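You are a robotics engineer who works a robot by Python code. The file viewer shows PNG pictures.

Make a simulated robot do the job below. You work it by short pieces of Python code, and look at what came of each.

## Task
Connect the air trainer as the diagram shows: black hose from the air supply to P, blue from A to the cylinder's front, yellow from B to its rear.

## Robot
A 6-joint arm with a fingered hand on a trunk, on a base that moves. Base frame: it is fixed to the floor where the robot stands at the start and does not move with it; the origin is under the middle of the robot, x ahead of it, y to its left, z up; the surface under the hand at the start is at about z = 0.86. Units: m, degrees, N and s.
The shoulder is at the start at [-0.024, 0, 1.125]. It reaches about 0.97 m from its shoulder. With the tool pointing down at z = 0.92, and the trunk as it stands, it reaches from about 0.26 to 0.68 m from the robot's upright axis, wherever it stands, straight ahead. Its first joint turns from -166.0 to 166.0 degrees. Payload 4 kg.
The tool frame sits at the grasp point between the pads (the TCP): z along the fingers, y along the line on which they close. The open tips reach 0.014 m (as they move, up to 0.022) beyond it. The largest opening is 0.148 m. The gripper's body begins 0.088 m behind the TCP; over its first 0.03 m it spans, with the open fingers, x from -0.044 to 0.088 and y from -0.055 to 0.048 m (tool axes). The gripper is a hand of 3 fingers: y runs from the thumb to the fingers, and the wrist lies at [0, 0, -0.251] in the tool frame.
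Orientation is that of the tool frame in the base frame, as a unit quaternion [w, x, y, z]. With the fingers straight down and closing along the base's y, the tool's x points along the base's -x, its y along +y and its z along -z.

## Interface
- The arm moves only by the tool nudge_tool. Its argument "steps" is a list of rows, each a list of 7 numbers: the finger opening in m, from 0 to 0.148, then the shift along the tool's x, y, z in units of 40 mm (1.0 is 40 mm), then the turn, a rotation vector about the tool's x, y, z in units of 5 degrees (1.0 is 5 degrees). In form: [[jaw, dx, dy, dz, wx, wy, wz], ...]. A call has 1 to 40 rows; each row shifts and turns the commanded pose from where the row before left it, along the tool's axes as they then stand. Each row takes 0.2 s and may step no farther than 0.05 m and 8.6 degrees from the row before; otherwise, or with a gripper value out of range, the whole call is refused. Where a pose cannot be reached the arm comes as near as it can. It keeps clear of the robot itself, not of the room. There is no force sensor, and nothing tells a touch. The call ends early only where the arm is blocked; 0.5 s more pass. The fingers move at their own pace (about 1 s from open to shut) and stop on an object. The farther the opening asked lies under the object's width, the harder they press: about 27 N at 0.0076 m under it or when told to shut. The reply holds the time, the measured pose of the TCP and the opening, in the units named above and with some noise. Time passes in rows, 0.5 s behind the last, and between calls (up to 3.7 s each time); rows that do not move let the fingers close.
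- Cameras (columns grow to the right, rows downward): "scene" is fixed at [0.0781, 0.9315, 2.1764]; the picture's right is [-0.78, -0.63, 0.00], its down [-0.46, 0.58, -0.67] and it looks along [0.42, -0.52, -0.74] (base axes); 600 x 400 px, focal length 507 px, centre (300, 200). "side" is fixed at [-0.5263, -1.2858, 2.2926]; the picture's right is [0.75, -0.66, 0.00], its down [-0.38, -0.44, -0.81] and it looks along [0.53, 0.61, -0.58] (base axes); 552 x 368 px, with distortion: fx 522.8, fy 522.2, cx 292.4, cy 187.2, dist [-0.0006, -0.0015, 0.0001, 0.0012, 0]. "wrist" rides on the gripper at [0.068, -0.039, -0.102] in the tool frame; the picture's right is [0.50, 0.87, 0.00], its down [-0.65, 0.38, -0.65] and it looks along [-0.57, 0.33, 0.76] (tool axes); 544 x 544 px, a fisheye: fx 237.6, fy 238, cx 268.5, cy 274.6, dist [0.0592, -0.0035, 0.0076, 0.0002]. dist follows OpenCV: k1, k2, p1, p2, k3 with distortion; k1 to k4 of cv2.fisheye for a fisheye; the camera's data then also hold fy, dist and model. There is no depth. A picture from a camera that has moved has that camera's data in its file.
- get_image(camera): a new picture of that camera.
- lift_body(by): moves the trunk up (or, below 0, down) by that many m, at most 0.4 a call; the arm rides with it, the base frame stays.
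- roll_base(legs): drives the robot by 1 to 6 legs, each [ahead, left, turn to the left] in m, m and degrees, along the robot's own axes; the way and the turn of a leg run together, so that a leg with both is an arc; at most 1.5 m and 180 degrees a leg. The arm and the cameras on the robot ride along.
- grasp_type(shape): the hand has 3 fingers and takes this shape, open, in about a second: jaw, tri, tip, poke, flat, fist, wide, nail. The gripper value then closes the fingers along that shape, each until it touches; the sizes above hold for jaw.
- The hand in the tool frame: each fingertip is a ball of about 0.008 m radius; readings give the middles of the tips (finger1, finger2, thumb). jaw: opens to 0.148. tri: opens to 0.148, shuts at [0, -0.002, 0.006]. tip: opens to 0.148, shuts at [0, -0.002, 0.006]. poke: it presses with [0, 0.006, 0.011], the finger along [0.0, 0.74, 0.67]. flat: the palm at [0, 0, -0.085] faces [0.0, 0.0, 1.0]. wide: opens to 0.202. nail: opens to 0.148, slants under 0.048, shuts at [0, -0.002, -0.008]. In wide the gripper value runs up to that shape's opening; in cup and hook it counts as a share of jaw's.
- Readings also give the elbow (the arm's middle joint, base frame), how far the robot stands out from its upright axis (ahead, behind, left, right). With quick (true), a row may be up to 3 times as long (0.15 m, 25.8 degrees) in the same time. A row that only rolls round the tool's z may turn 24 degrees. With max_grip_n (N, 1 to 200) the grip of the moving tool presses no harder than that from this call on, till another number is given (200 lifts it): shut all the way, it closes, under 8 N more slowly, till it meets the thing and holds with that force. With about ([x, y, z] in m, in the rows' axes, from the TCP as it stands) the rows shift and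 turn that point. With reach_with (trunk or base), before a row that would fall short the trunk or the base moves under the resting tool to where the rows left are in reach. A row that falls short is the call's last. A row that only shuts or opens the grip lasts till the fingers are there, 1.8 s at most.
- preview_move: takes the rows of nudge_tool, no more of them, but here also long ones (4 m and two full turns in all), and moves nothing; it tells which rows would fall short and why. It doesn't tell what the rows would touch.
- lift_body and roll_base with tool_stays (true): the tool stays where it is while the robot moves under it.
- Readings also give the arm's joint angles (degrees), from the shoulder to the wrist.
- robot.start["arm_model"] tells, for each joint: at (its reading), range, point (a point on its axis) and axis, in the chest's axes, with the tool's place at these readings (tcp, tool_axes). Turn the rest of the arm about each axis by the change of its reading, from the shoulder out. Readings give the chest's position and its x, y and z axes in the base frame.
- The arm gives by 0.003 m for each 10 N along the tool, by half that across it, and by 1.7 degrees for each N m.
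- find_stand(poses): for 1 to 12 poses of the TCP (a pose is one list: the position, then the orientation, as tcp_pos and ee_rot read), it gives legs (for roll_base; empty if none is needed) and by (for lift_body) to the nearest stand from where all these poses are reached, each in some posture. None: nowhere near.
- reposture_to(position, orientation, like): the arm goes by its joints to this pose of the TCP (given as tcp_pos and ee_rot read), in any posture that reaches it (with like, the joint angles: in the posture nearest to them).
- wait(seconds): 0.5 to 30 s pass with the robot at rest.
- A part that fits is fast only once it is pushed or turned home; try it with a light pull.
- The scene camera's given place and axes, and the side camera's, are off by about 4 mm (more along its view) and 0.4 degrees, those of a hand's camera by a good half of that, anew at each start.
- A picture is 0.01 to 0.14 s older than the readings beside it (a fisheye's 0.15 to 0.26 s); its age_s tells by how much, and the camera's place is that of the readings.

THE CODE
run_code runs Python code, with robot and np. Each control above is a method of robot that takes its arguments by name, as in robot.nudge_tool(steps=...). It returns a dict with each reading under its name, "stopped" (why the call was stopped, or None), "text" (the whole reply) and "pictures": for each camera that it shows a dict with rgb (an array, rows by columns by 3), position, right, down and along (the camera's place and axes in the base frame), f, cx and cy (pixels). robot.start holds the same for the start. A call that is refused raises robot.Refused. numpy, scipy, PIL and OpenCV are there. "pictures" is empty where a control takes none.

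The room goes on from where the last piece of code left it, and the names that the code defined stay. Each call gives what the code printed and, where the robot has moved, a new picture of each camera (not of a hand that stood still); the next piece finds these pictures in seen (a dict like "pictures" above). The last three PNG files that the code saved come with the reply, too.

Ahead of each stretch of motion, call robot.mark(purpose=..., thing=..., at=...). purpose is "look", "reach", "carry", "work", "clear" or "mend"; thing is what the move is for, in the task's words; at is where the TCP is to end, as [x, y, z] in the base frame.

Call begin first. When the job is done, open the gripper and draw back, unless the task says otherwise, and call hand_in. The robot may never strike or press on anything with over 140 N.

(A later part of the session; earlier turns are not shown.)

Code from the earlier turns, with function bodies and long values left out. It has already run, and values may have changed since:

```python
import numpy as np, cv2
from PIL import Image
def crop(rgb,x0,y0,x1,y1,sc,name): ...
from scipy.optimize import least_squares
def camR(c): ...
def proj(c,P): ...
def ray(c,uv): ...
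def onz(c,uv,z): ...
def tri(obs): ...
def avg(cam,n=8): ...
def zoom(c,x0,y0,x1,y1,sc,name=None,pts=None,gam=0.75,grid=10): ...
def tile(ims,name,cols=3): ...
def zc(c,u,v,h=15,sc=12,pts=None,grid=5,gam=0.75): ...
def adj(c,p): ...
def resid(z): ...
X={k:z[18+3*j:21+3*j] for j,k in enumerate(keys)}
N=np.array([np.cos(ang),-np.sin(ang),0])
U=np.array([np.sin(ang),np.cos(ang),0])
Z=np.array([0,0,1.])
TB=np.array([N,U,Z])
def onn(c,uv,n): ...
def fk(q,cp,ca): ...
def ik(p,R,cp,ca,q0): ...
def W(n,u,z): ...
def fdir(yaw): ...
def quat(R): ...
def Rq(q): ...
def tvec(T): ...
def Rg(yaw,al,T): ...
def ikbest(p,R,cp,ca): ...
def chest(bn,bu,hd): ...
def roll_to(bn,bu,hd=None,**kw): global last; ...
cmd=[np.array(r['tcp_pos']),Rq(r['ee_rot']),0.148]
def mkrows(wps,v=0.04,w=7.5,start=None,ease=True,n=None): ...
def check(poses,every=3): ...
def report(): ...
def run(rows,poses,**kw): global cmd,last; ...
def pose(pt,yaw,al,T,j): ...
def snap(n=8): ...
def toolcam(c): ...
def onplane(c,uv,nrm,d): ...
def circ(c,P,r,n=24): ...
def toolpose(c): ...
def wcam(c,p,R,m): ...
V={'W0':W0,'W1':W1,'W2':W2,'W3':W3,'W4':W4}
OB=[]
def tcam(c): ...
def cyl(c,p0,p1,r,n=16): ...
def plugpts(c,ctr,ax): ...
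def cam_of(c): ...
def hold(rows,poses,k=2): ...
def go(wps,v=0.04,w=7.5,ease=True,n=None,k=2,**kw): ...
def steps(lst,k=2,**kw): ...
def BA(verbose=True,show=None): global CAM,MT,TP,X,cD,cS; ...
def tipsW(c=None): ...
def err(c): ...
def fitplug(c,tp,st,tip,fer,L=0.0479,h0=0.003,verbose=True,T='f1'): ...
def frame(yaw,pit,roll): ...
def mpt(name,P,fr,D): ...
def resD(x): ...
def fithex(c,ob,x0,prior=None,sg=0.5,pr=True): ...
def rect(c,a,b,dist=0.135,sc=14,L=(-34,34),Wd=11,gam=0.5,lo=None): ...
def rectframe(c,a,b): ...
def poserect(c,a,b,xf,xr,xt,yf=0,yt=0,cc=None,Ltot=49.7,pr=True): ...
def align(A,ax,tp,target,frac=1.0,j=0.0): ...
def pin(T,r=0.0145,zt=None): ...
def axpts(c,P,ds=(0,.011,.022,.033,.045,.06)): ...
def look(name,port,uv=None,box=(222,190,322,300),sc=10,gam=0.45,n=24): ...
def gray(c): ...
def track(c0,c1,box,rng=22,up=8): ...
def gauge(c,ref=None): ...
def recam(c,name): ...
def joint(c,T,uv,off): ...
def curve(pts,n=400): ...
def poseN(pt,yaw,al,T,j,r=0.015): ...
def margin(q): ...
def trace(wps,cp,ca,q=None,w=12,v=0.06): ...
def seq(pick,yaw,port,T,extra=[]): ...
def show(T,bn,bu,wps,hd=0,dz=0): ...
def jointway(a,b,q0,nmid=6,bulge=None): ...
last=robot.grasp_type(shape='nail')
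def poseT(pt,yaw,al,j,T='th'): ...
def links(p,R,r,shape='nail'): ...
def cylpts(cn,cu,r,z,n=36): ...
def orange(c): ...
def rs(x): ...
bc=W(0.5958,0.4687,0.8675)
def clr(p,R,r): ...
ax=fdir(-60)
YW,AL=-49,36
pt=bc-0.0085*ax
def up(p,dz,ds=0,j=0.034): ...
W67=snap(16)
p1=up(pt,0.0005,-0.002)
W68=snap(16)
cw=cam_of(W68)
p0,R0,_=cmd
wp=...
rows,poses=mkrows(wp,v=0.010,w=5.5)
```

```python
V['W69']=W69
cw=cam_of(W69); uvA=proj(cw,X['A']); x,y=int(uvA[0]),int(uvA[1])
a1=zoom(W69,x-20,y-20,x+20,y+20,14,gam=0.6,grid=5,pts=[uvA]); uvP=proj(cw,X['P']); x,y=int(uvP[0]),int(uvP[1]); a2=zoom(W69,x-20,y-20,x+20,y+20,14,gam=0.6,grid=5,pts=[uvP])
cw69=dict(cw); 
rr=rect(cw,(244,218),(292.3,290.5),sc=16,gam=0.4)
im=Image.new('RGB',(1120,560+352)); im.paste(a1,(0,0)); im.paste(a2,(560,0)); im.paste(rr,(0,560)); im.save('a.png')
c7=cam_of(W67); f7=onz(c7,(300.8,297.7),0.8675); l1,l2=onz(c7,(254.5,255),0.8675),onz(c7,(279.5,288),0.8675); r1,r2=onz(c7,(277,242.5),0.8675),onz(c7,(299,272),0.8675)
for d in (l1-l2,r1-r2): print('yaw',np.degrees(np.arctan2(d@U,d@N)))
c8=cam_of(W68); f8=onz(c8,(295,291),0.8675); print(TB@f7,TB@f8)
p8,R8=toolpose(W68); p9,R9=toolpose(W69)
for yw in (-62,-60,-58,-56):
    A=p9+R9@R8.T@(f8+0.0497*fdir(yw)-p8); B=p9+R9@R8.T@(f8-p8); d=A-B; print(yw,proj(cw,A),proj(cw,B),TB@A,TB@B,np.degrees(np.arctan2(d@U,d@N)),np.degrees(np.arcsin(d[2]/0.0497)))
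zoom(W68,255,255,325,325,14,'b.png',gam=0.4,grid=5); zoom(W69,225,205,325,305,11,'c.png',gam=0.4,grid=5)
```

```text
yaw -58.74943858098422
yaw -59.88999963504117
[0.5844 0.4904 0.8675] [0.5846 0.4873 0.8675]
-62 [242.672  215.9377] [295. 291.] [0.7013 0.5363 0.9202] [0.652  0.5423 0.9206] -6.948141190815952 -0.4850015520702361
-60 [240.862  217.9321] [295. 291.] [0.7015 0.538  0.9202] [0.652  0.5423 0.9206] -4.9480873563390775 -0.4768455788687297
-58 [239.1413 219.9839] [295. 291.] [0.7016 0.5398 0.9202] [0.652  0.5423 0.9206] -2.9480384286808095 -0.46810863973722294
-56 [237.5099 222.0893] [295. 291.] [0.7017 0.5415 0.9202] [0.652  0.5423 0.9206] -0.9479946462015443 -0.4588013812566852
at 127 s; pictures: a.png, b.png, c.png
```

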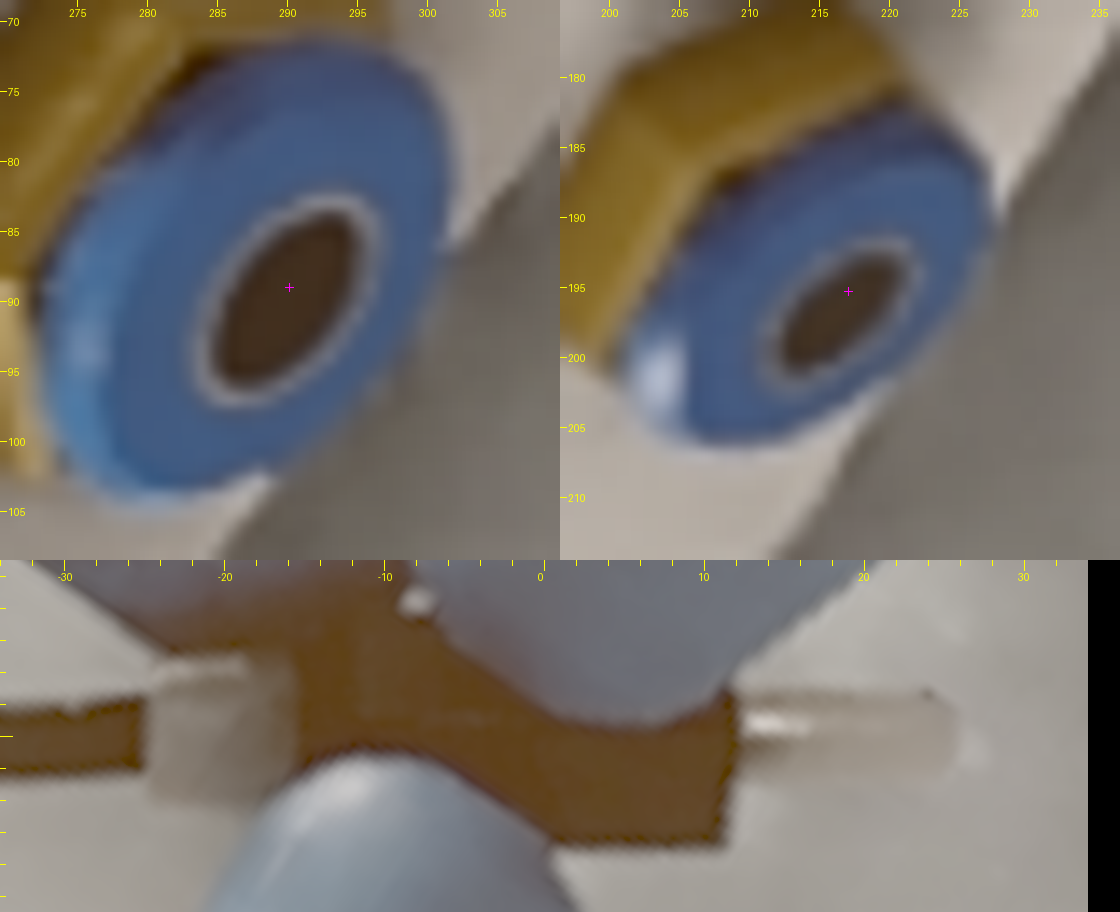

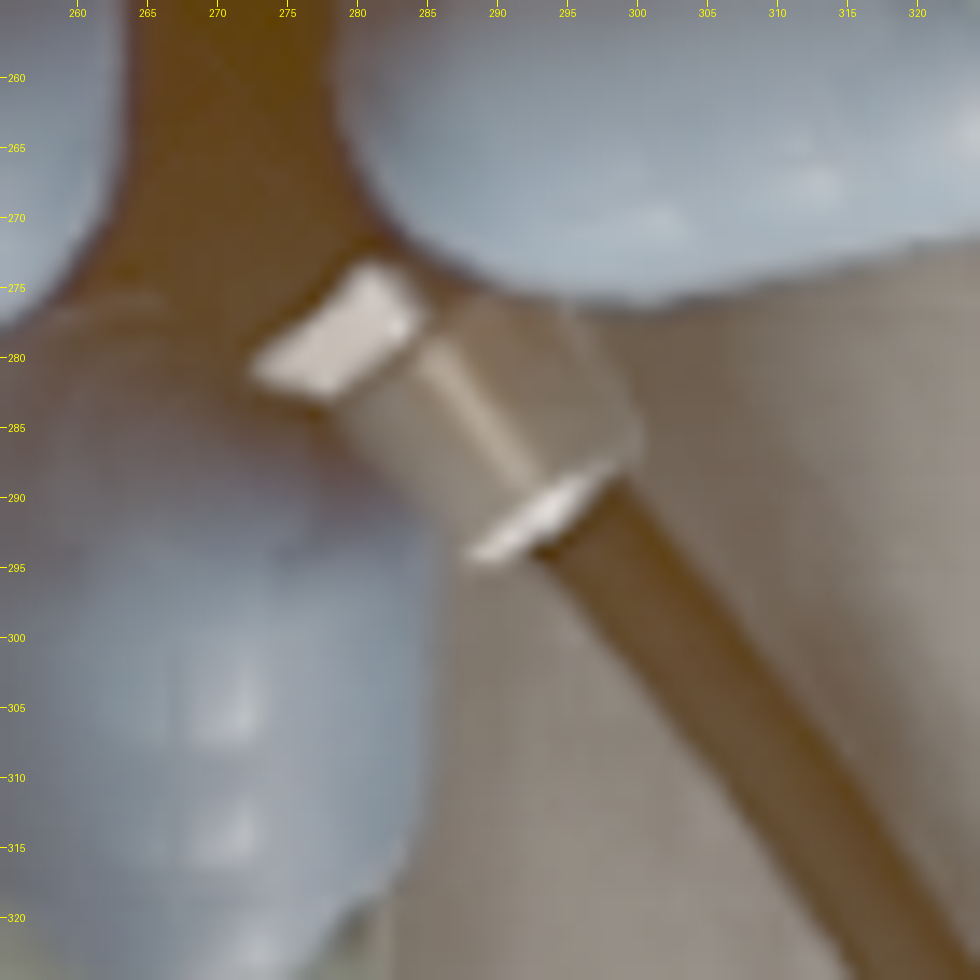

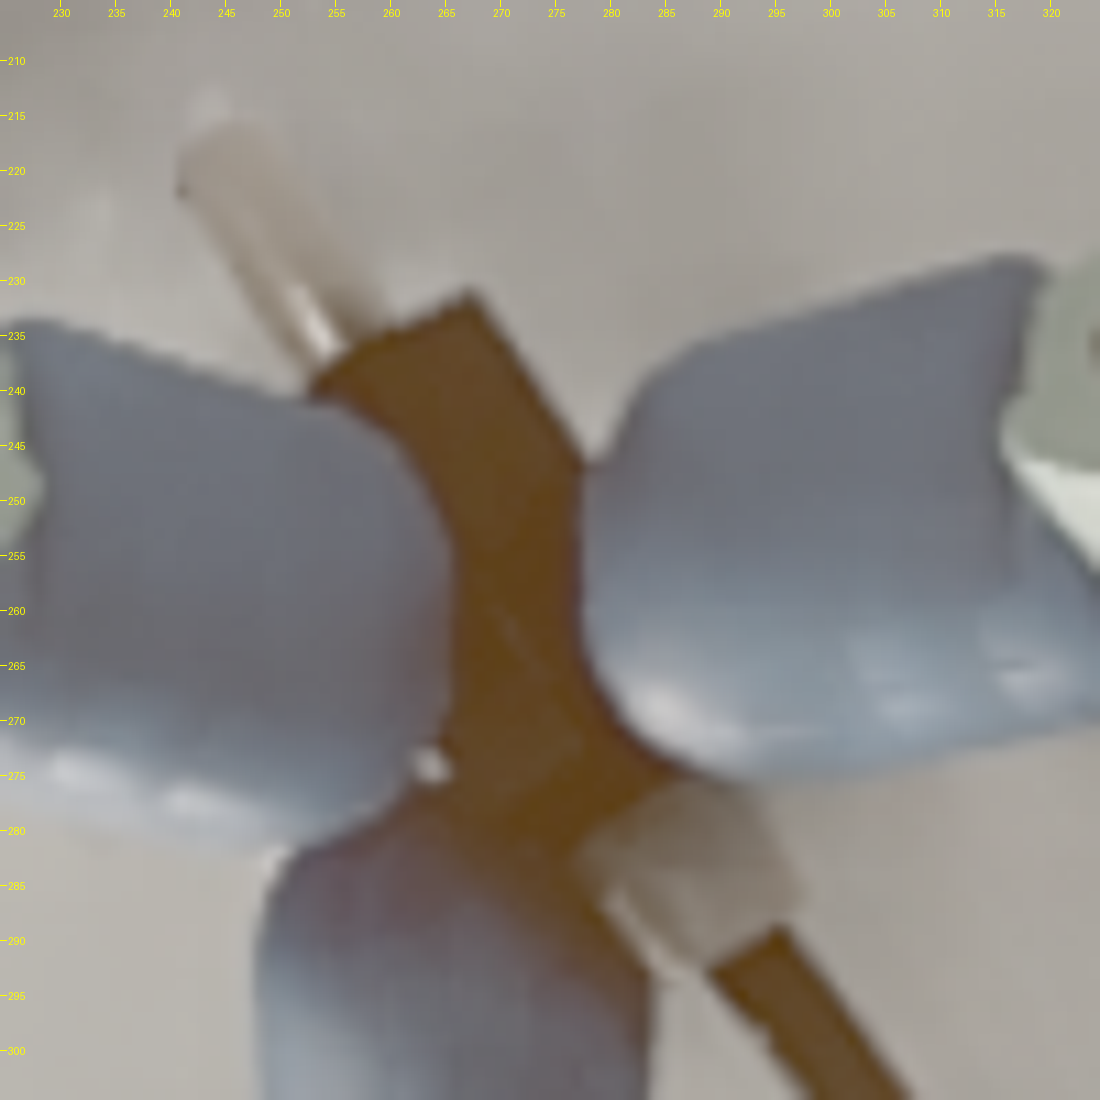

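```python
OB.append(('W69','P',(216.7,196.8),0.3)); OB.append(('W69','A',(289.8,90.0),0.3))
BA(show=['S','P','A','B'])
cw=CAM['W69']; tp=TP['W69']
p8,R8=toolpose(W68)
def plugfit(cw,tp,tip,rear,mid0,ax0,cc=None,sm=0.0007,sa=4.0,show=True):
    """plug tip/rear pixels + priors (world): grip point mid0 (18 mm from the rear), axis ax0"""
    r1,r2=ray(cw,tip),ray(cw,rear); C=cw['position']
    def un(d): A,B=C+r1*d[0],C+r2*d[1]; L=np.linalg.norm(A-B); return A,B,L,(A-B)/L
    def res(d):
        A,B,L,ax=un(d); m=(r1+r2)/np.linalg.norm(r1+r2)
        return np.r_[(L-0.0497)/0.0006,(B+0.018*ax-mid0)@m/sm,np.degrees((ax-ax0)@m)/sa,[] if cc is None else [(ax@m-cc)/0.06]]
    o=least_squares(res,[0.15,0.14],x_scale=0.001); A,B,L,ax=un(o.x)
    if show: print('tip',TB@A,'rear',TB@B,'L %.1f yaw %.1f pitch %.1f'%(L*1000,np.degrees(np.arctan2(ax@U,ax@N)),np.degrees(np.arcsin(ax[2]))),np.round(o.fun,1))
    return A,ax
mid0=tp[0]+tp[1]@R8.T@(f8+0.018*fdir(-59.3)-p8)-0.0005*Z; ax0=frame(-6,-3.5,0)[0]
A,axp=plugfit(cw,tp,(243.7,217.5),(291.7,291),mid0,ax0,cc=0.22)
print(np.round([TB@(tp[0]+tp[1]@np.array(f)) for f in last['fingertips']],4))
for f in last['fingertips']:
    d=tp[0]+tp[1]@np.array(f)-A; s_=d@axp; print('s from tip %.1f dist %.1f'%(s_*1000,np.linalg.norm(d-s_*axp)*1000))
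for dep in (-0.003,0.006,0.012):
    (pc,Rc,_),(pa,Ra)=align(A,axp,tp,X['P']+dep*N); L=links(pa,Ra,0.0115)
    print(dep,TB@pc,'lean %.1f'%np.degrees(np.arccos(-Ra[2,2])),np.round(L['th'],4).tolist())
```

```text
mount [-0.7922 -0.5017  0.8254  2.6521 -0.3816 -3.4476] sd [0.644  0.4022 0.7827 1.6508 2.0796 1.8107] rms 0.44061116934451683
W41 [ 0.2 -0.1  0.2 -0.  -0.1 -0. ]
W63 [ 0.2  0.2  0.1  0.  -0.1  0.3]
W69 [ 0.  -0.3 -0.2  0.1  0.1 -0.1]
A [0.7226 0.4701 0.9196] [0.6 0.6 0.7]
B [0.7225 0.3996 0.9196] [0.8 0.8 0.7]
P [0.7228 0.5405 0.9196] [0.7 0.6 0.7]
S [0.7227 0.7107 0.9199] [0.6 0.4 0.5]
tip [0.7022 0.5384 0.9162] rear [0.6533 0.5425 0.922 ] L 49.3 yaw -4.8 pitch -6.7 [-0.6  0.3  0.8  0.2]
[[0.6649 0.529  0.9231]
 [0.663  0.5537 0.9232]
 [0.6758 0.5419 0.9352]]
s from tip -36.9 dist 12.7
s from tip -40.9 dist 12.2
s from tip -28.6 dist 15.8
-0.003 [0.6898 0.5418 0.9214] lean 42.3 [[0.6928, 0.5427, 0.9339], [0.7051, 0.5453, 0.9528], [0.701, 0.545, 0.989]]
0.006 [0.6988 0.5418 0.9214] lean 42.3 [[0.7018, 0.5427, 0.9339], [0.7141, 0.5453, 0.9528], [0.71, 0.545, 0.989]]
0.012 [0.7048 0.5418 0.9214] lean 42.3 [[0.7078, 0.5427, 0.9339], [0.7201, 0.5453, 0.9528], [0.716, 0.545, 0.989]]
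at 127 s; pictures: none, as the robot has not moved
```

```python
def plugfit(cw,tp,tip,rear,mid0,ax0,tips,Ti,cc=None,sm=0.001,sa=4.0,show=True):
    r1,r2=ray(cw,tip),ray(cw,rear); C=cw['position']; FT=[tp[0]+tp[1]@np.array(f) for f in tips]
    def un(d): A,B=C+r1*d[0],C+r2*d[1]; L=np.linalg.norm(A-B); return A,B,L,(A-B)/L
    def res(d):
        A,B,L,ax=un(d); m=(r1+r2)/np.linalg.norm(r1+r2); ds=[np.linalg.norm(np.cross(f-A,ax)) for f in FT]; F_=[ds[i] for i in range(3) if i!=Ti]
        return np.r_[(L-0.0497)/0.0007,(B+0.018*ax-mid0)@m/sm,np.degrees((ax-ax0)@m)/sa,(ds[Ti]-0.0143)/0.0009,(F_[0]-F_[1])/0.0015,[] if cc is None else [(ax@m-cc)/0.06]]
    o=least_squares(res,[0.15,0.14],x_scale=0.001); A,B,L,ax=un(o.x)
    if show: print('tip',TB@A,'rear',TB@B,'L %.1f yaw %.1f pitch %.1f'%(L*1000,np.degrees(np.arctan2(ax@U,ax@N)),np.degrees(np.arcsin(ax[2]))),np.round(o.fun,1),'fingers s,d',[(round((f-A)@ax*1000,1),round(np.linalg.norm(np.cross(f-A,ax))*1000,1)) for f in FT])
    return A,ax
A,axp=plugfit(cw,tp,(243.7,217.5),(291.7,291),mid0,ax0,last['fingertips'],2,cc=0.22)
A_t=tp[1].T@(A-tp[0]); ax_t=tp[1].T@axp
(pc,Rc,_),(pa,Ra)=align(A,axp,tp,X['P']-0.003*N)
robot.mark(purpose="carry",thing="black hose plug to port P",at=pc.tolist())
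go([(pc,Rc,0.0)],v=0.006,w=2.5,k=2)
c=look('W70','P',box=(215,190,315,300),sc=10,gam=0.45)
```

```text
tip [0.7019 0.538  0.9168] rear [0.6533 0.5421 0.9225] L 49.1 yaw -4.8 pitch -6.7 [-0.9 -0.4  0.8  1.2 -0.1  0.2] fingers s,d [(np.float64(-36.6), np.float64(12.2)), (np.float64(-40.6), np.float64(12.4)), (np.float64(-28.4), np.float64(15.3))]
t 128.5 stopped None tcp(nuz) [0.6908 0.542  0.9206] err(nuz)mm [ 0.7 -0.2 -0.3] rot err [-0.    0.23 -0.  ]
 grip 0.0124 tips [[0.0123, 0.0057, -0.0075], [-0.0133, 0.0066, -0.0085], [0.0006, -0.0112, -0.0103]] r [13.6 14.8 11.2] q [-5.2, 20.3, 0.0, 93.0, -33.6, 15.4, -140.9]
[[0.6834 0.528  0.9226]
 [0.6773 0.5529 0.9223]
 [0.6916 0.5417 0.9358]] err [ 0.1 -0.4 -0.2] port px [242.0834 214.158 ]
at 129 s; pictures: scene, wrist, side, a.png
```

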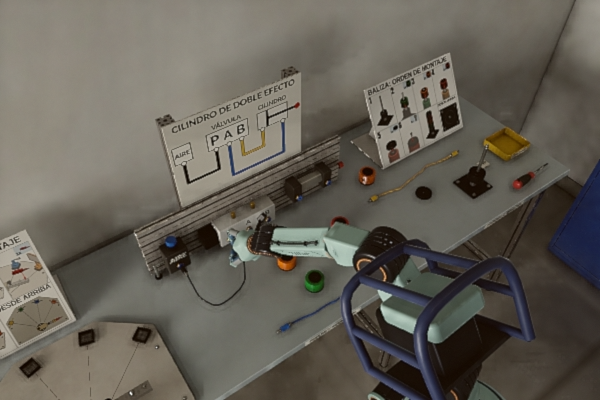

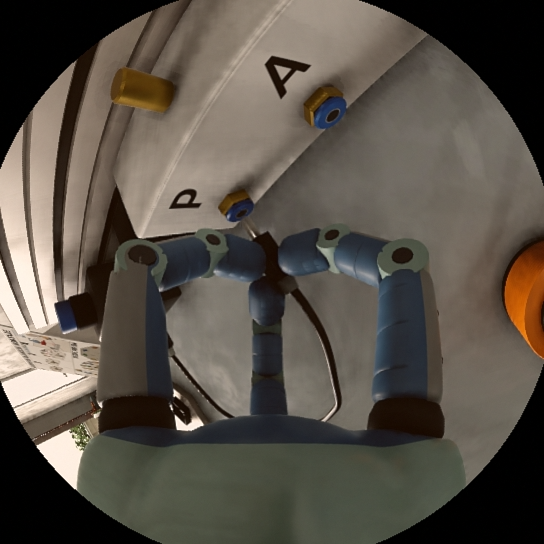

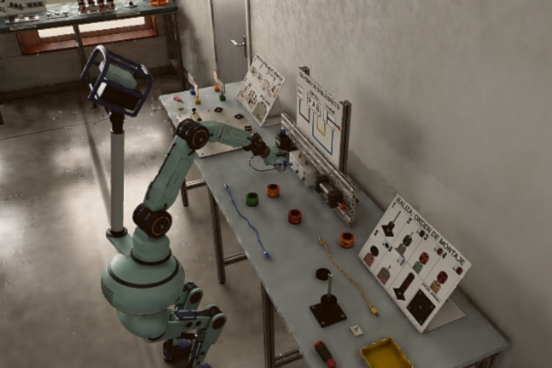

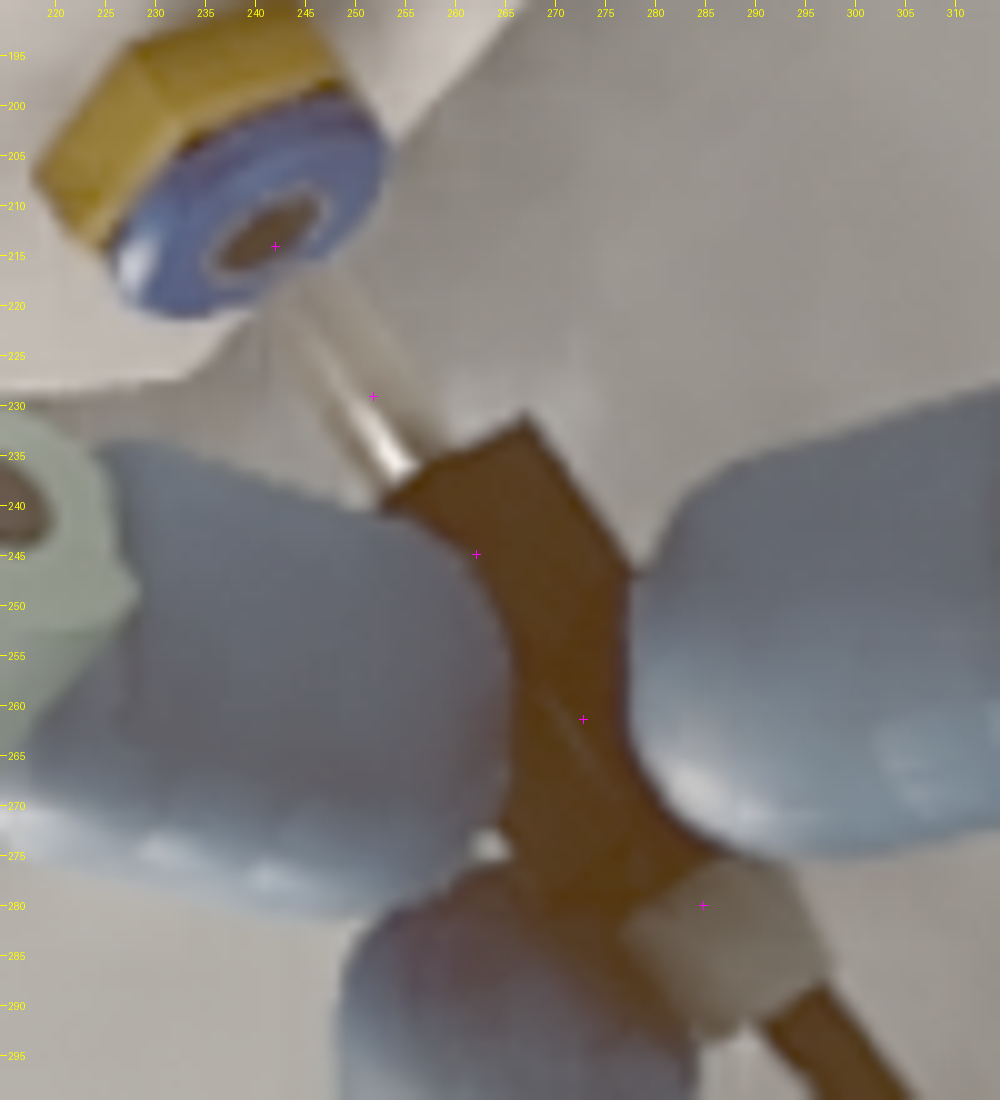

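```python
p0,R0,_=cmd
robot.mark(purpose="work",thing="black hose plug into port P",at=(p0+0.009*N).tolist())
steps([(p0+d*0.001*N,R0,0.0) for d in (2.5,5,7,9)],k=2)
c=look('W71','P',box=(215,190,315,300),sc=10,gam=0.45)
```

```text
t 129.8 stopped None tcp(nuz) [0.6979 0.5434 0.9189] err(nuz)mm [-1.2  1.3 -2. ] rot err [0.05 0.32 0.02]
 grip 0.0133 tips [[0.0123, 0.0055, -0.0082], [-0.0126, 0.0049, -0.0077], [0.0001, -0.0125, -0.0104]] r [13.5 13.5 12.5] q [-4.9, 21.5, 0.0, 91.1, -31.4, 15.9, -143.2]
[[0.69   0.529  0.9213]
 [0.6862 0.5536 0.9209]
 [0.6993 0.5434 0.9348]] err [-1.9  0.6 -2.1] port px [246.9237 222.5594]
at 131 s; pictures: scene, wrist, side, a.png
```

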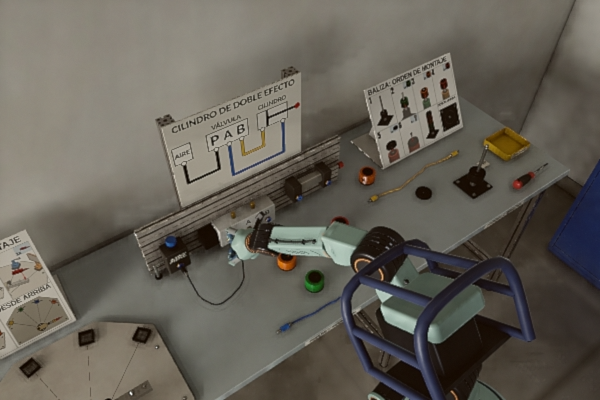

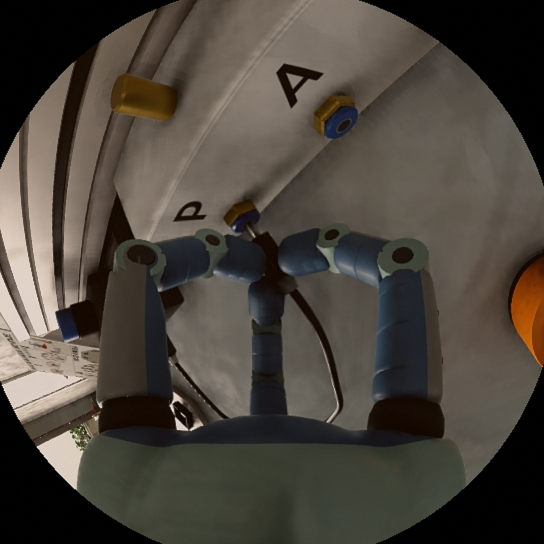

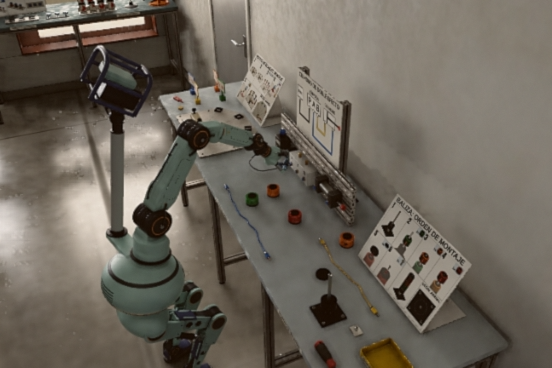

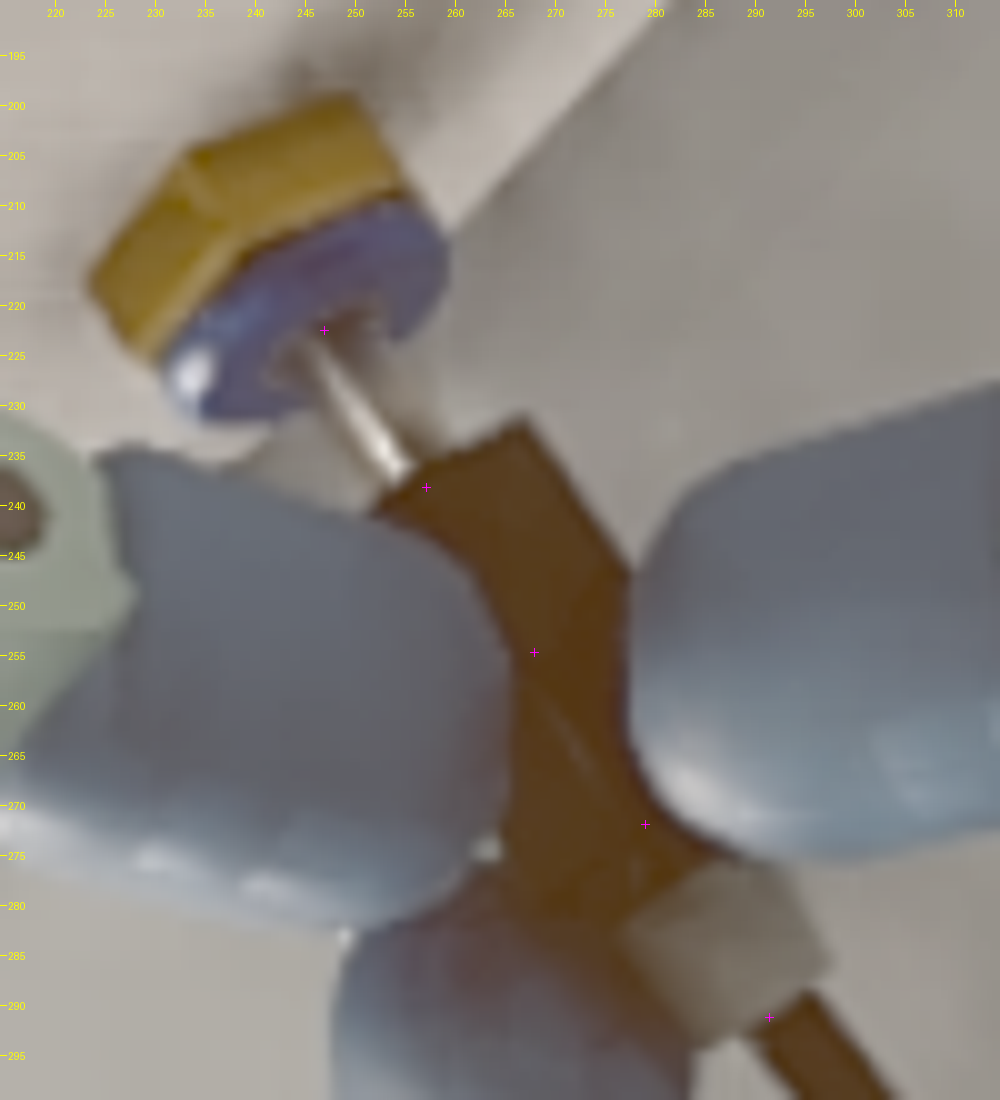

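```python
p0,R0,_=cmd
robot.mark(purpose="work",thing="black hose plug into port P",at=(p0+0.011*N).tolist())
steps([(p0+d*0.001*N+z_*0.001*Z-z_*0.0004*U,R0,0.0) for d,z_ in ((1,0.5),(3,1),(5,1.2),(7,1.2),(9,1.2),(11,1.2))],k=2,max_grip_n=11)
c=look('W72','P',box=(215,190,315,300),sc=10,gam=0.45)
```

```text
t 132.7 stopped None tcp(nuz) [0.7051 0.5421 0.9203] err(nuz)mm [-5.   0.4 -1.8] rot err [0.02 0.34 0.1 ]
 grip 0.0125 tips [[0.0128, 0.0058, -0.0092], [-0.0134, 0.0064, -0.0083], [0.0008, -0.0088, -0.0117]] r [14.1 14.8  8.8] q [-4.6, 22.4, 0.0, 89.2, -28.7, 16.8, -146.3]
[[0.6966 0.5271 0.9231]
 [0.6918 0.5529 0.9216]
 [0.7032 0.5408 0.9345]] err [-5.6 -0.1 -2.1] port px [253.8321 233.9383]
at 133 s; pictures: scene, wrist, side, a.png
```

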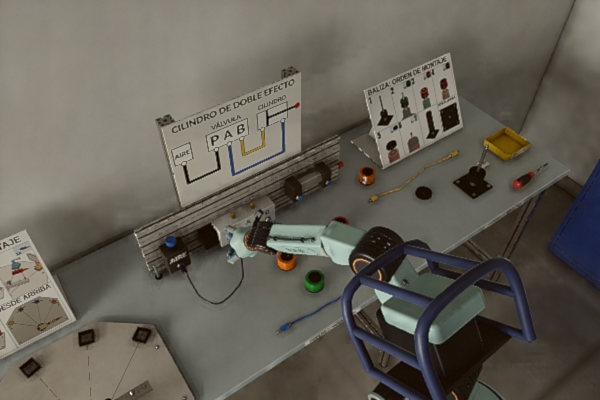

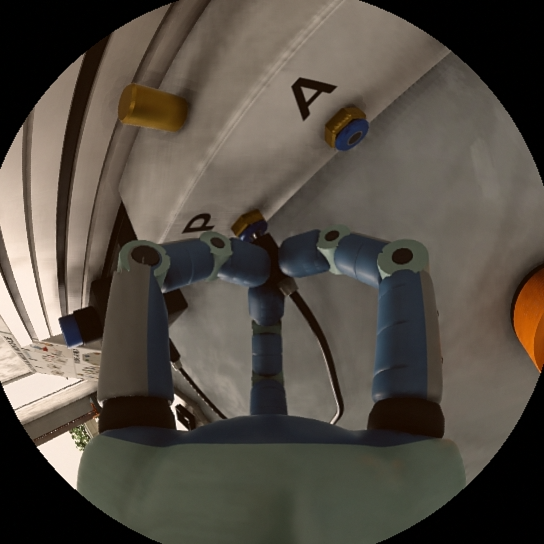

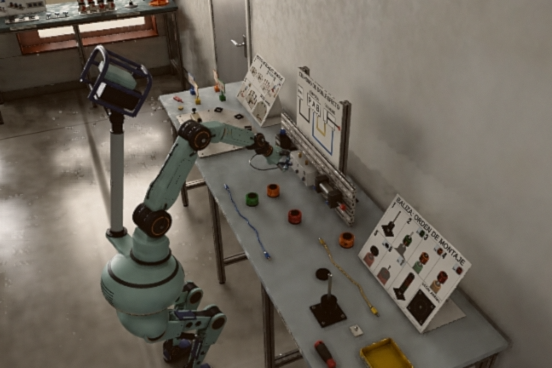

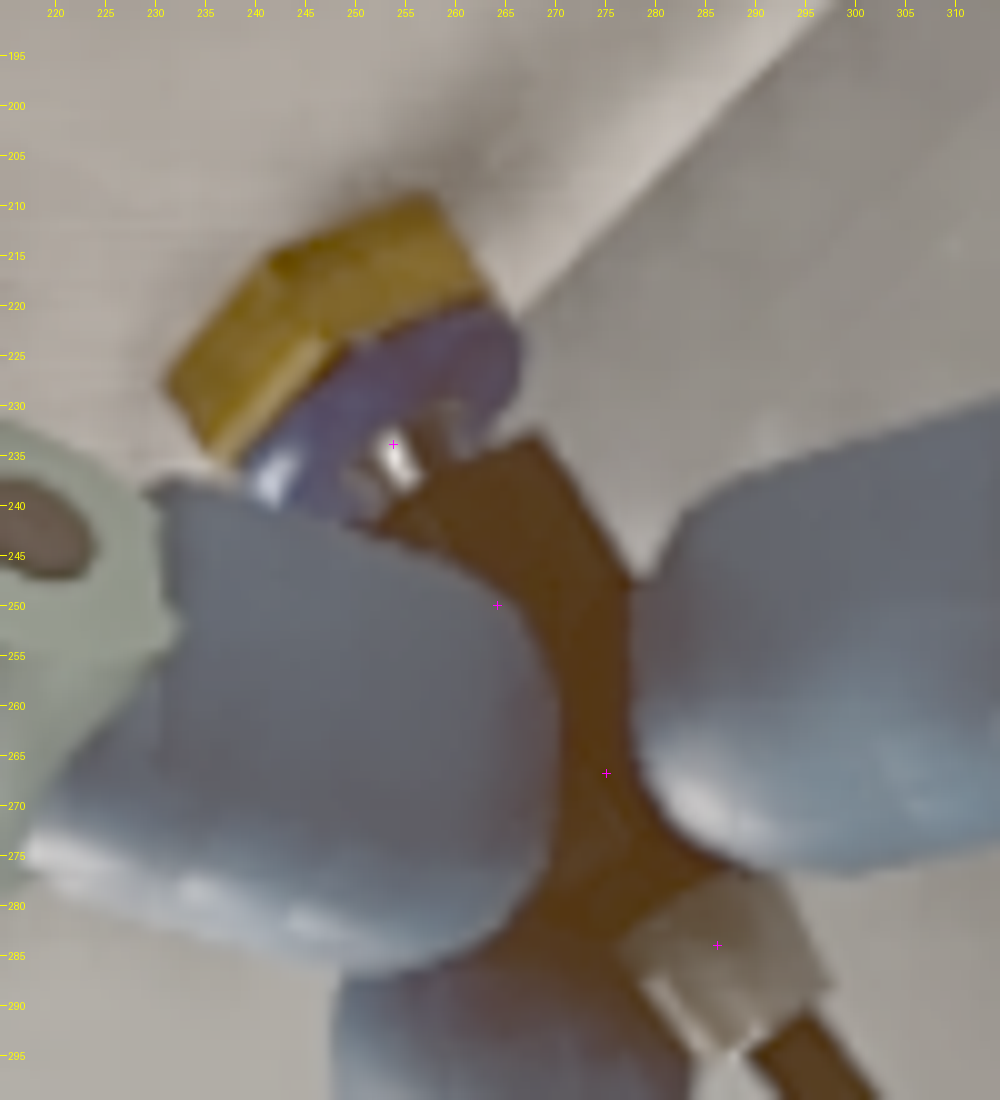

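```python
def gauge2(c0,c1,port,nut,fer):
    cc=cam_of(c0); a2=(proj(cc,X[port]-0.01*N)-proj(cc,X[port]))/10; a3=(proj(cc,X[port]-0.04*N)-proj(cc,X[port]-0.03*N))/10
    a,v=track(c0,c1,nut,12); b,w=track(c0,c1,fer,8); hand=-(a@a2)/(a2@a2); slip=(b@a3)/(a3@a3)
    print('hand drew back %.2f mm, plug in hand %.2f, plug out %.2f (match %.2f %.2f)'%(hand,slip,hand+slip,v,w)); return hand+slip
p0,R0,_=cmd
robot.mark(purpose="work",thing="black hose plug in port P: light pull",at=(p0-0.007*N).tolist())
steps([(p0-d*0.001*N,R0,0.0) for d in (2.5,5,6.5,7.2)],k=2)
c=look('W73','P',box=(215,190,315,300),sc=10,gam=0.45)
gauge2(W72,W73,'P',(229,206,264,228),(276,278,303,300))
```

```text
t 134.0 stopped None tcp(nuz) [0.7022 0.5419 0.9216] err(nuz)mm [-0.7  0.2 -0.5] rot err [0.09 0.17 0.03]
 grip 0.0124 tips [[0.0128, 0.0043, -0.0081], [-0.0132, 0.0039, -0.0086], [-0.0003, -0.0106, -0.0115]] r [13.5 13.8 10.6] q [-4.7, 21.9, 0.0, 90.2, -30.4, 16.1, -144.5]
[[0.696  0.5274 0.9239]
 [0.691  0.553  0.9242]
 [0.702  0.5421 0.9363]] err [-0.8 -0.1 -1.4] port px [252.4926 230.5059]
hand drew back 1.39 mm, plug in hand -1.30, plug out 0.10 (match 0.99 0.96)
at 134 s; pictures: scene, wrist, side, a.png
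```

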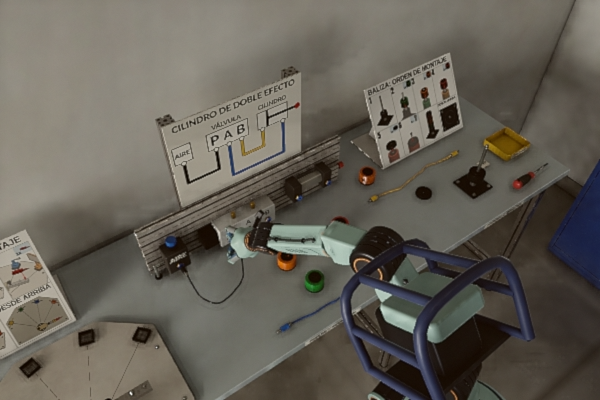

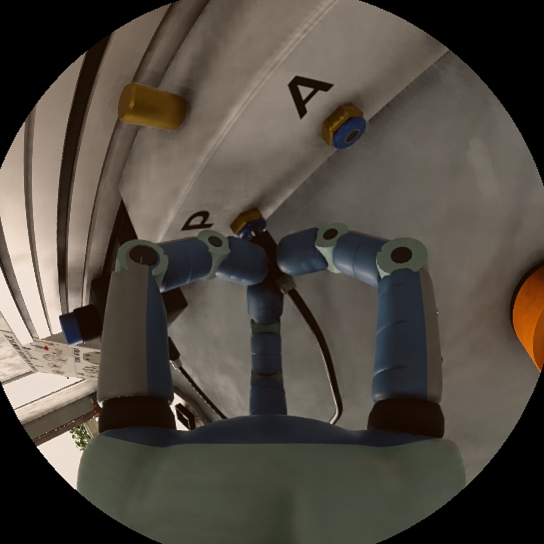

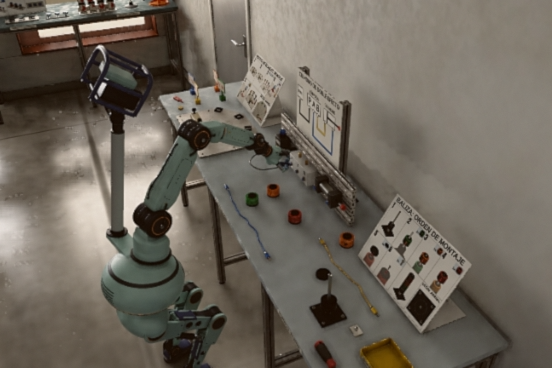

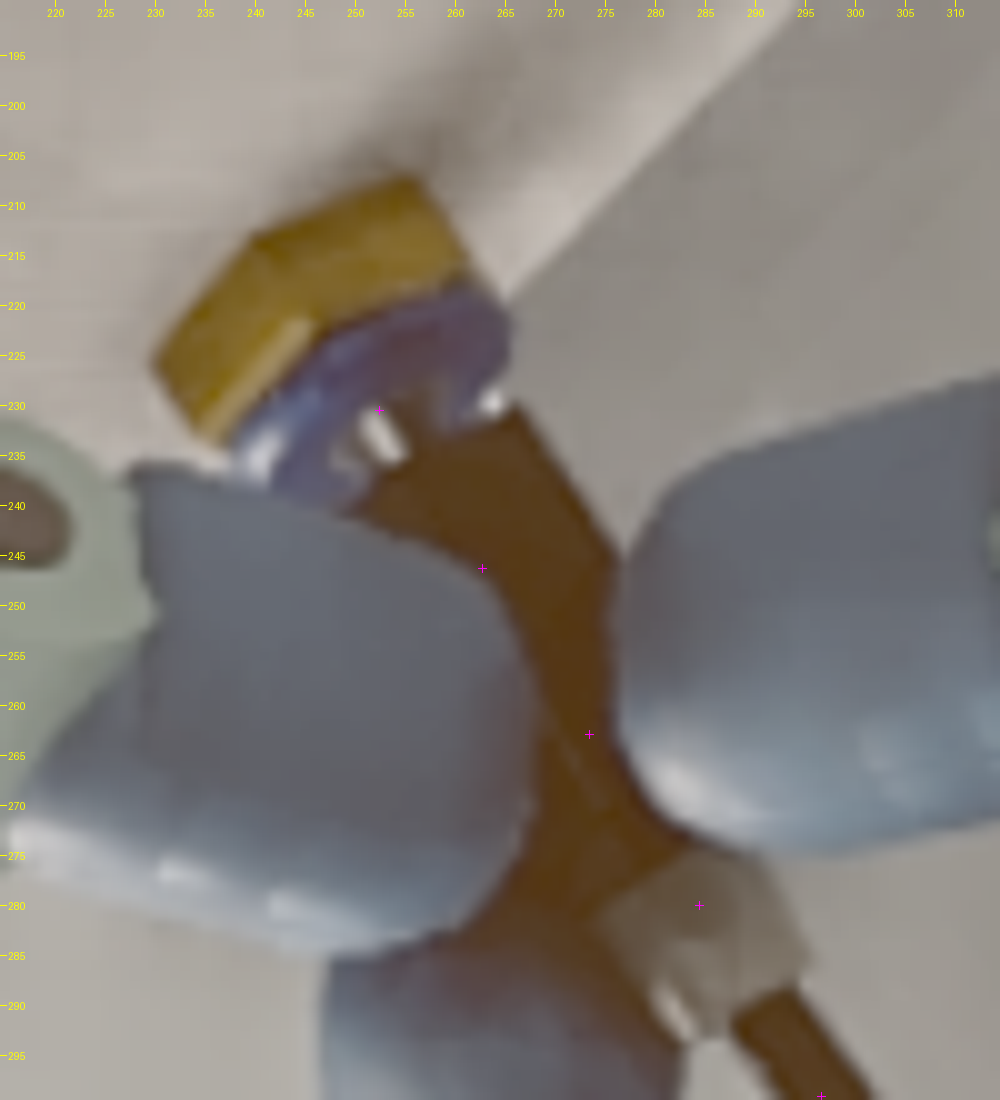

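```python
p0,R0,_=cmd
steps([(p0-d*0.001*N,R0,0.0) for d in (1.2,2.2)],k=2)
W74=snap(24); print(np.round(TB@err(W74)*1000,1))
gauge2(W72,W74,'P',(229,206,264,228),(276,278,303,300))
D4=recam(avg('side',16),'D0'); S4=recam(avg('scene',16),'S0')
zoom(S4,260,270,400,350,8,'a.png',gam=0.6,grid=10,pts=proj(S4,[W(0.403,0.556,0.8675)]))
zoom(D4,205,170,295,270,10,'b.png',gam=0.6,grid=10,pts=proj(D4,[W(0.403,0.556,0.8675),W(0.401,0.046,0.8675)]))
```

```text
t 134.9 stopped None tcp(nuz) [0.7019 0.542  0.9211] err(nuz)mm [ 1.2  0.3 -1. ] rot err [0.01 0.05 0.07]
 grip 0.0117 tips [[0.0128, 0.0043, -0.0081], [-0.0132, 0.0039, -0.0086], [-0.0003, -0.0106, -0.0115]] r [13.5 13.8 10.6] q [-4.8, 21.7, 0.0, 90.5, -30.8, 16.0, -144.1]
[ 1.   0.  -1.6]
hand drew back 2.37 mm, plug in hand -1.81, plug out 0.56 (match 0.99 0.96)
at 135 s; pictures: scene, wrist, side, a.png, b.png
```

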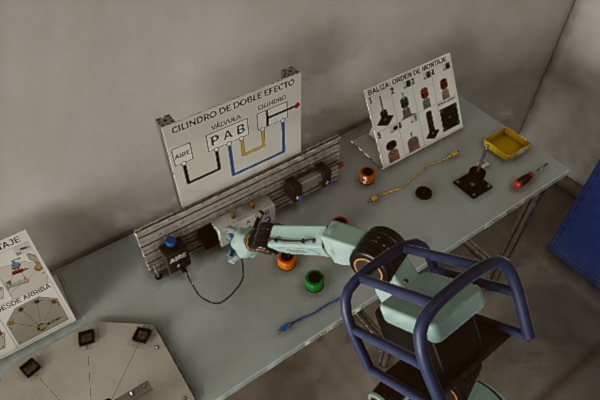

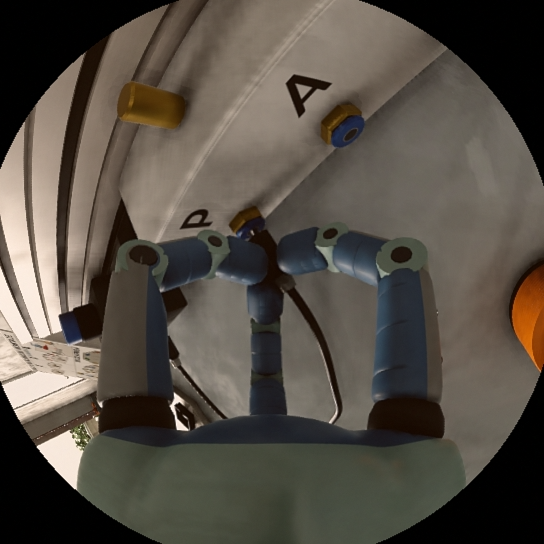

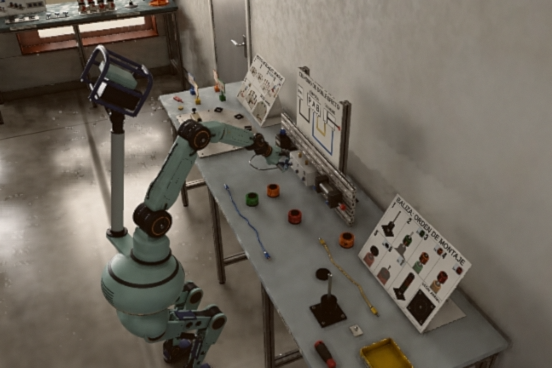

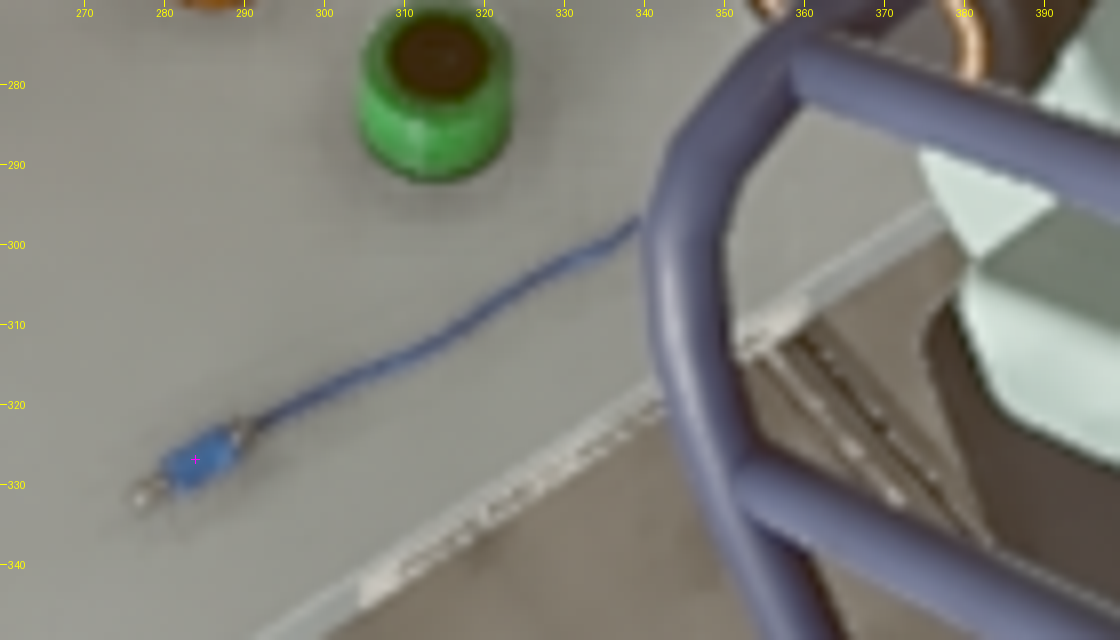

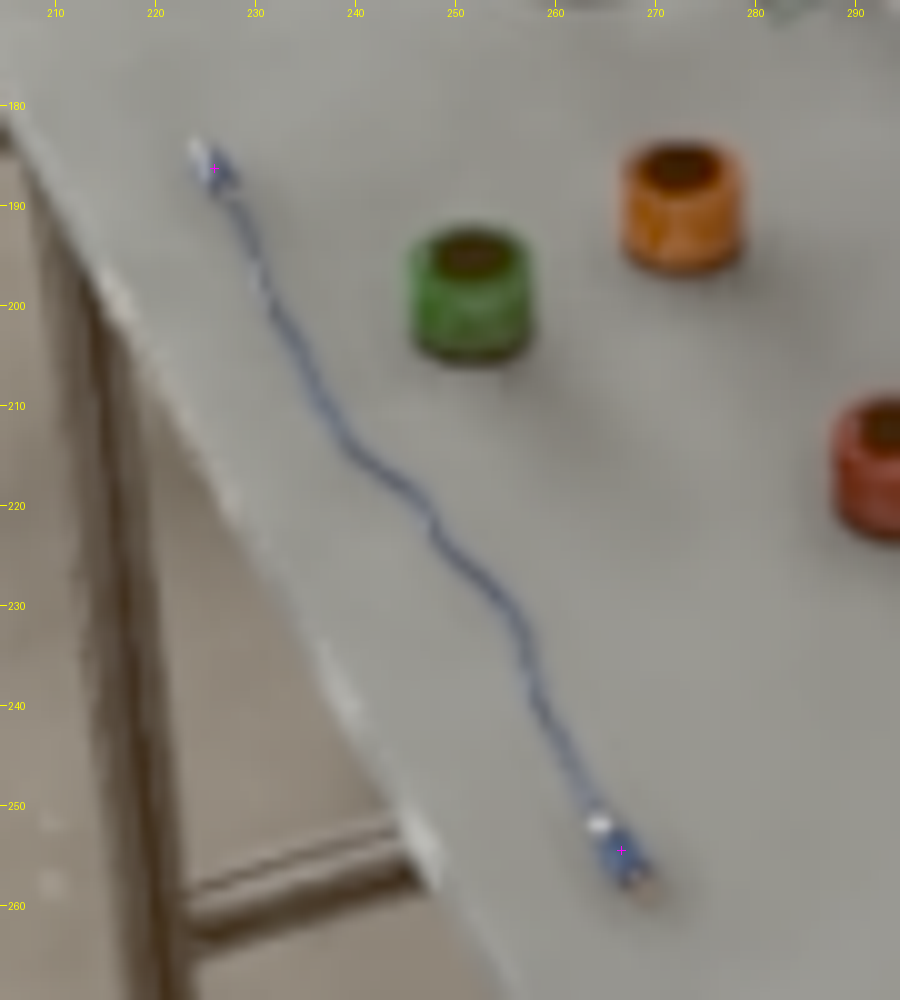

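```python
def portq(port,T,bn,bu,dz=0,hd=0):
    cp,ca=chest(bn,bu,hd); P=TB@X[port]; out=[]
    for al in (36,42,48):
        for yw in (-7,0,7):
            p,R,_=poseN(W(P[0]-0.027,P[1],P[2]+0.002),yw,al,T,0); q,e=ik(p,R,cp+dz*Z,ca,[0,25,0,88,-40,25,100 if T=='f1' else -130]); out.append((int(q[4]),int(q[5]),int(q[6])) if e<1 else None)
    print(port,T,bn,bu,dz,out)
for bu in (0.33,0.2,0.03): portq('A','f1',0.06,bu)
portq('A','f1',0.06,0.33,-0.08)
for bu in (0.03,-0.05): portq('Cf','th',0.06,bu)
for bu in (0.03,-0.05,0.1): portq('B','f1',0.06,bu)
for bu in (0.03,-0.05,0.1): portq('Cr','th',0.06,bu)
for uv in [(277,331.5),(290.5,323),(284.5,327)]: print(TB@onz(S4,uv,0.8675))
print(last['chest position'],chest(0.06,0.33,0)[0])
```

```text
A f1 0.06 0.33 0 [(-30, 29, 107), (-21, 25, 92), (-9, 23, 75), (-47, 23, 124), (-38, 18, 109), (-20, 13, 85), (-71, 21, 148), (-72, 13, 143), (-63, 6, 129)]
A f1 0.06 0.2 0 [(-36, 41, 118), (-32, 36, 109), (-25, 32, 97), (-49, 36, 131), (-46, 30, 123), (-40, 24, 111), (-64, 34, 146), (-65, 26, 141), (-63, 19, 134)]
A f1 0.06 0.03 0 [None, (-31, 60, 109), (-29, 53, 103), (-42, 59, 124), (-41, 51, 120), (-39, 44, 113), (-53, 53, 134), (-53, 45, 131), (-52, 37, 126)]
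A f1 0.06 0.33 -0.08 [(-23, 39, 98), (-15, 36, 86), (-6, 34, 71), (-33, 32, 109), (-24, 27, 94), (-11, 24, 76), (-50, 26, 125), (-41, 19, 110), (-22, 14, 87)]
Cf th 0.06 0.03 0 [(-26, 32, -137), (-17, 28, -151), (-6, 26, -168), (-40, 25, -123), (-30, 20, -139), (-13, 16, -162), (-62, 21, -101), (-57, 14, -112), (-35, 7, -140)]
Cf th 0.06 -0.05 0 [(-32, 39, -128), (-26, 34, -139), (-18, 31, -152), (-45, 33, -115), (-39, 27, -126), (-29, 22, -141), (-62, 29, -98), (-60, 22, -105), (-53, 15, -118)]
B f1 0.06 0.03 0 [(-36, 53, 120), (-33, 47, 112), (-29, 42, 104), (-46, 48, 129), (-44, 41, 123), (-41, 35, 115), (-58, 44, 141), (-58, 37, 137), (-57, 29, 131)]
B f1 0.06 -0.05 0 [None, (-31, 63, 108), (-28, 55, 103), (-42, 61, 122), (-41, 53, 119), (-38, 45, 113), (-52, 55, 133), (-52, 46, 130), (-51, 39, 125)]
B f1 0.06 0.1 0 [(-36, 44, 119), (-33, 39, 111), (-27, 34, 100), (-48, 39, 131), (-46, 33, 123), (-41, 27, 113), (-62, 37, 145), (-63, 29, 140), (-61, 22, 134)]
Cr th 0.06 0.03 0 [(-33, 42, -125), (-28, 38, -135), (-22, 34, -147), (-45, 37, -113), (-41, 31, -122), (-34, 25, -135), (-60, 33, -98), (-59, 26, -105), (-54, 19, -115)]
Cr th 0.06 -0.05 0 [(-34, 51, -122), (-31, 46, -130), (-26, 41, -140), (-45, 45, -112), (-42, 39, -119), (-37, 33, -129), (-57, 42, -100), (-56, 34, -105), (-54, 27, -113)]
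Cr th 0.06 0.1 0 [(-30, 36, -131), (-23, 32, -143), (-14, 29, -158), (-43, 30, -118), (-37, 24, -130), (-24, 20, -147), (-62, 26, -99), (-59, 19, -107), (-49, 12, -123)]
[0.4023 0.5798 0.8675]
[0.4024 0.5339 0.8675]
[0.4018 0.5548 0.8675]
[0.0834, 0.3021, 0.9819] [0.0857 0.2959 0.9816]
at 135 s; pictures: none, as the robot has not moved
```

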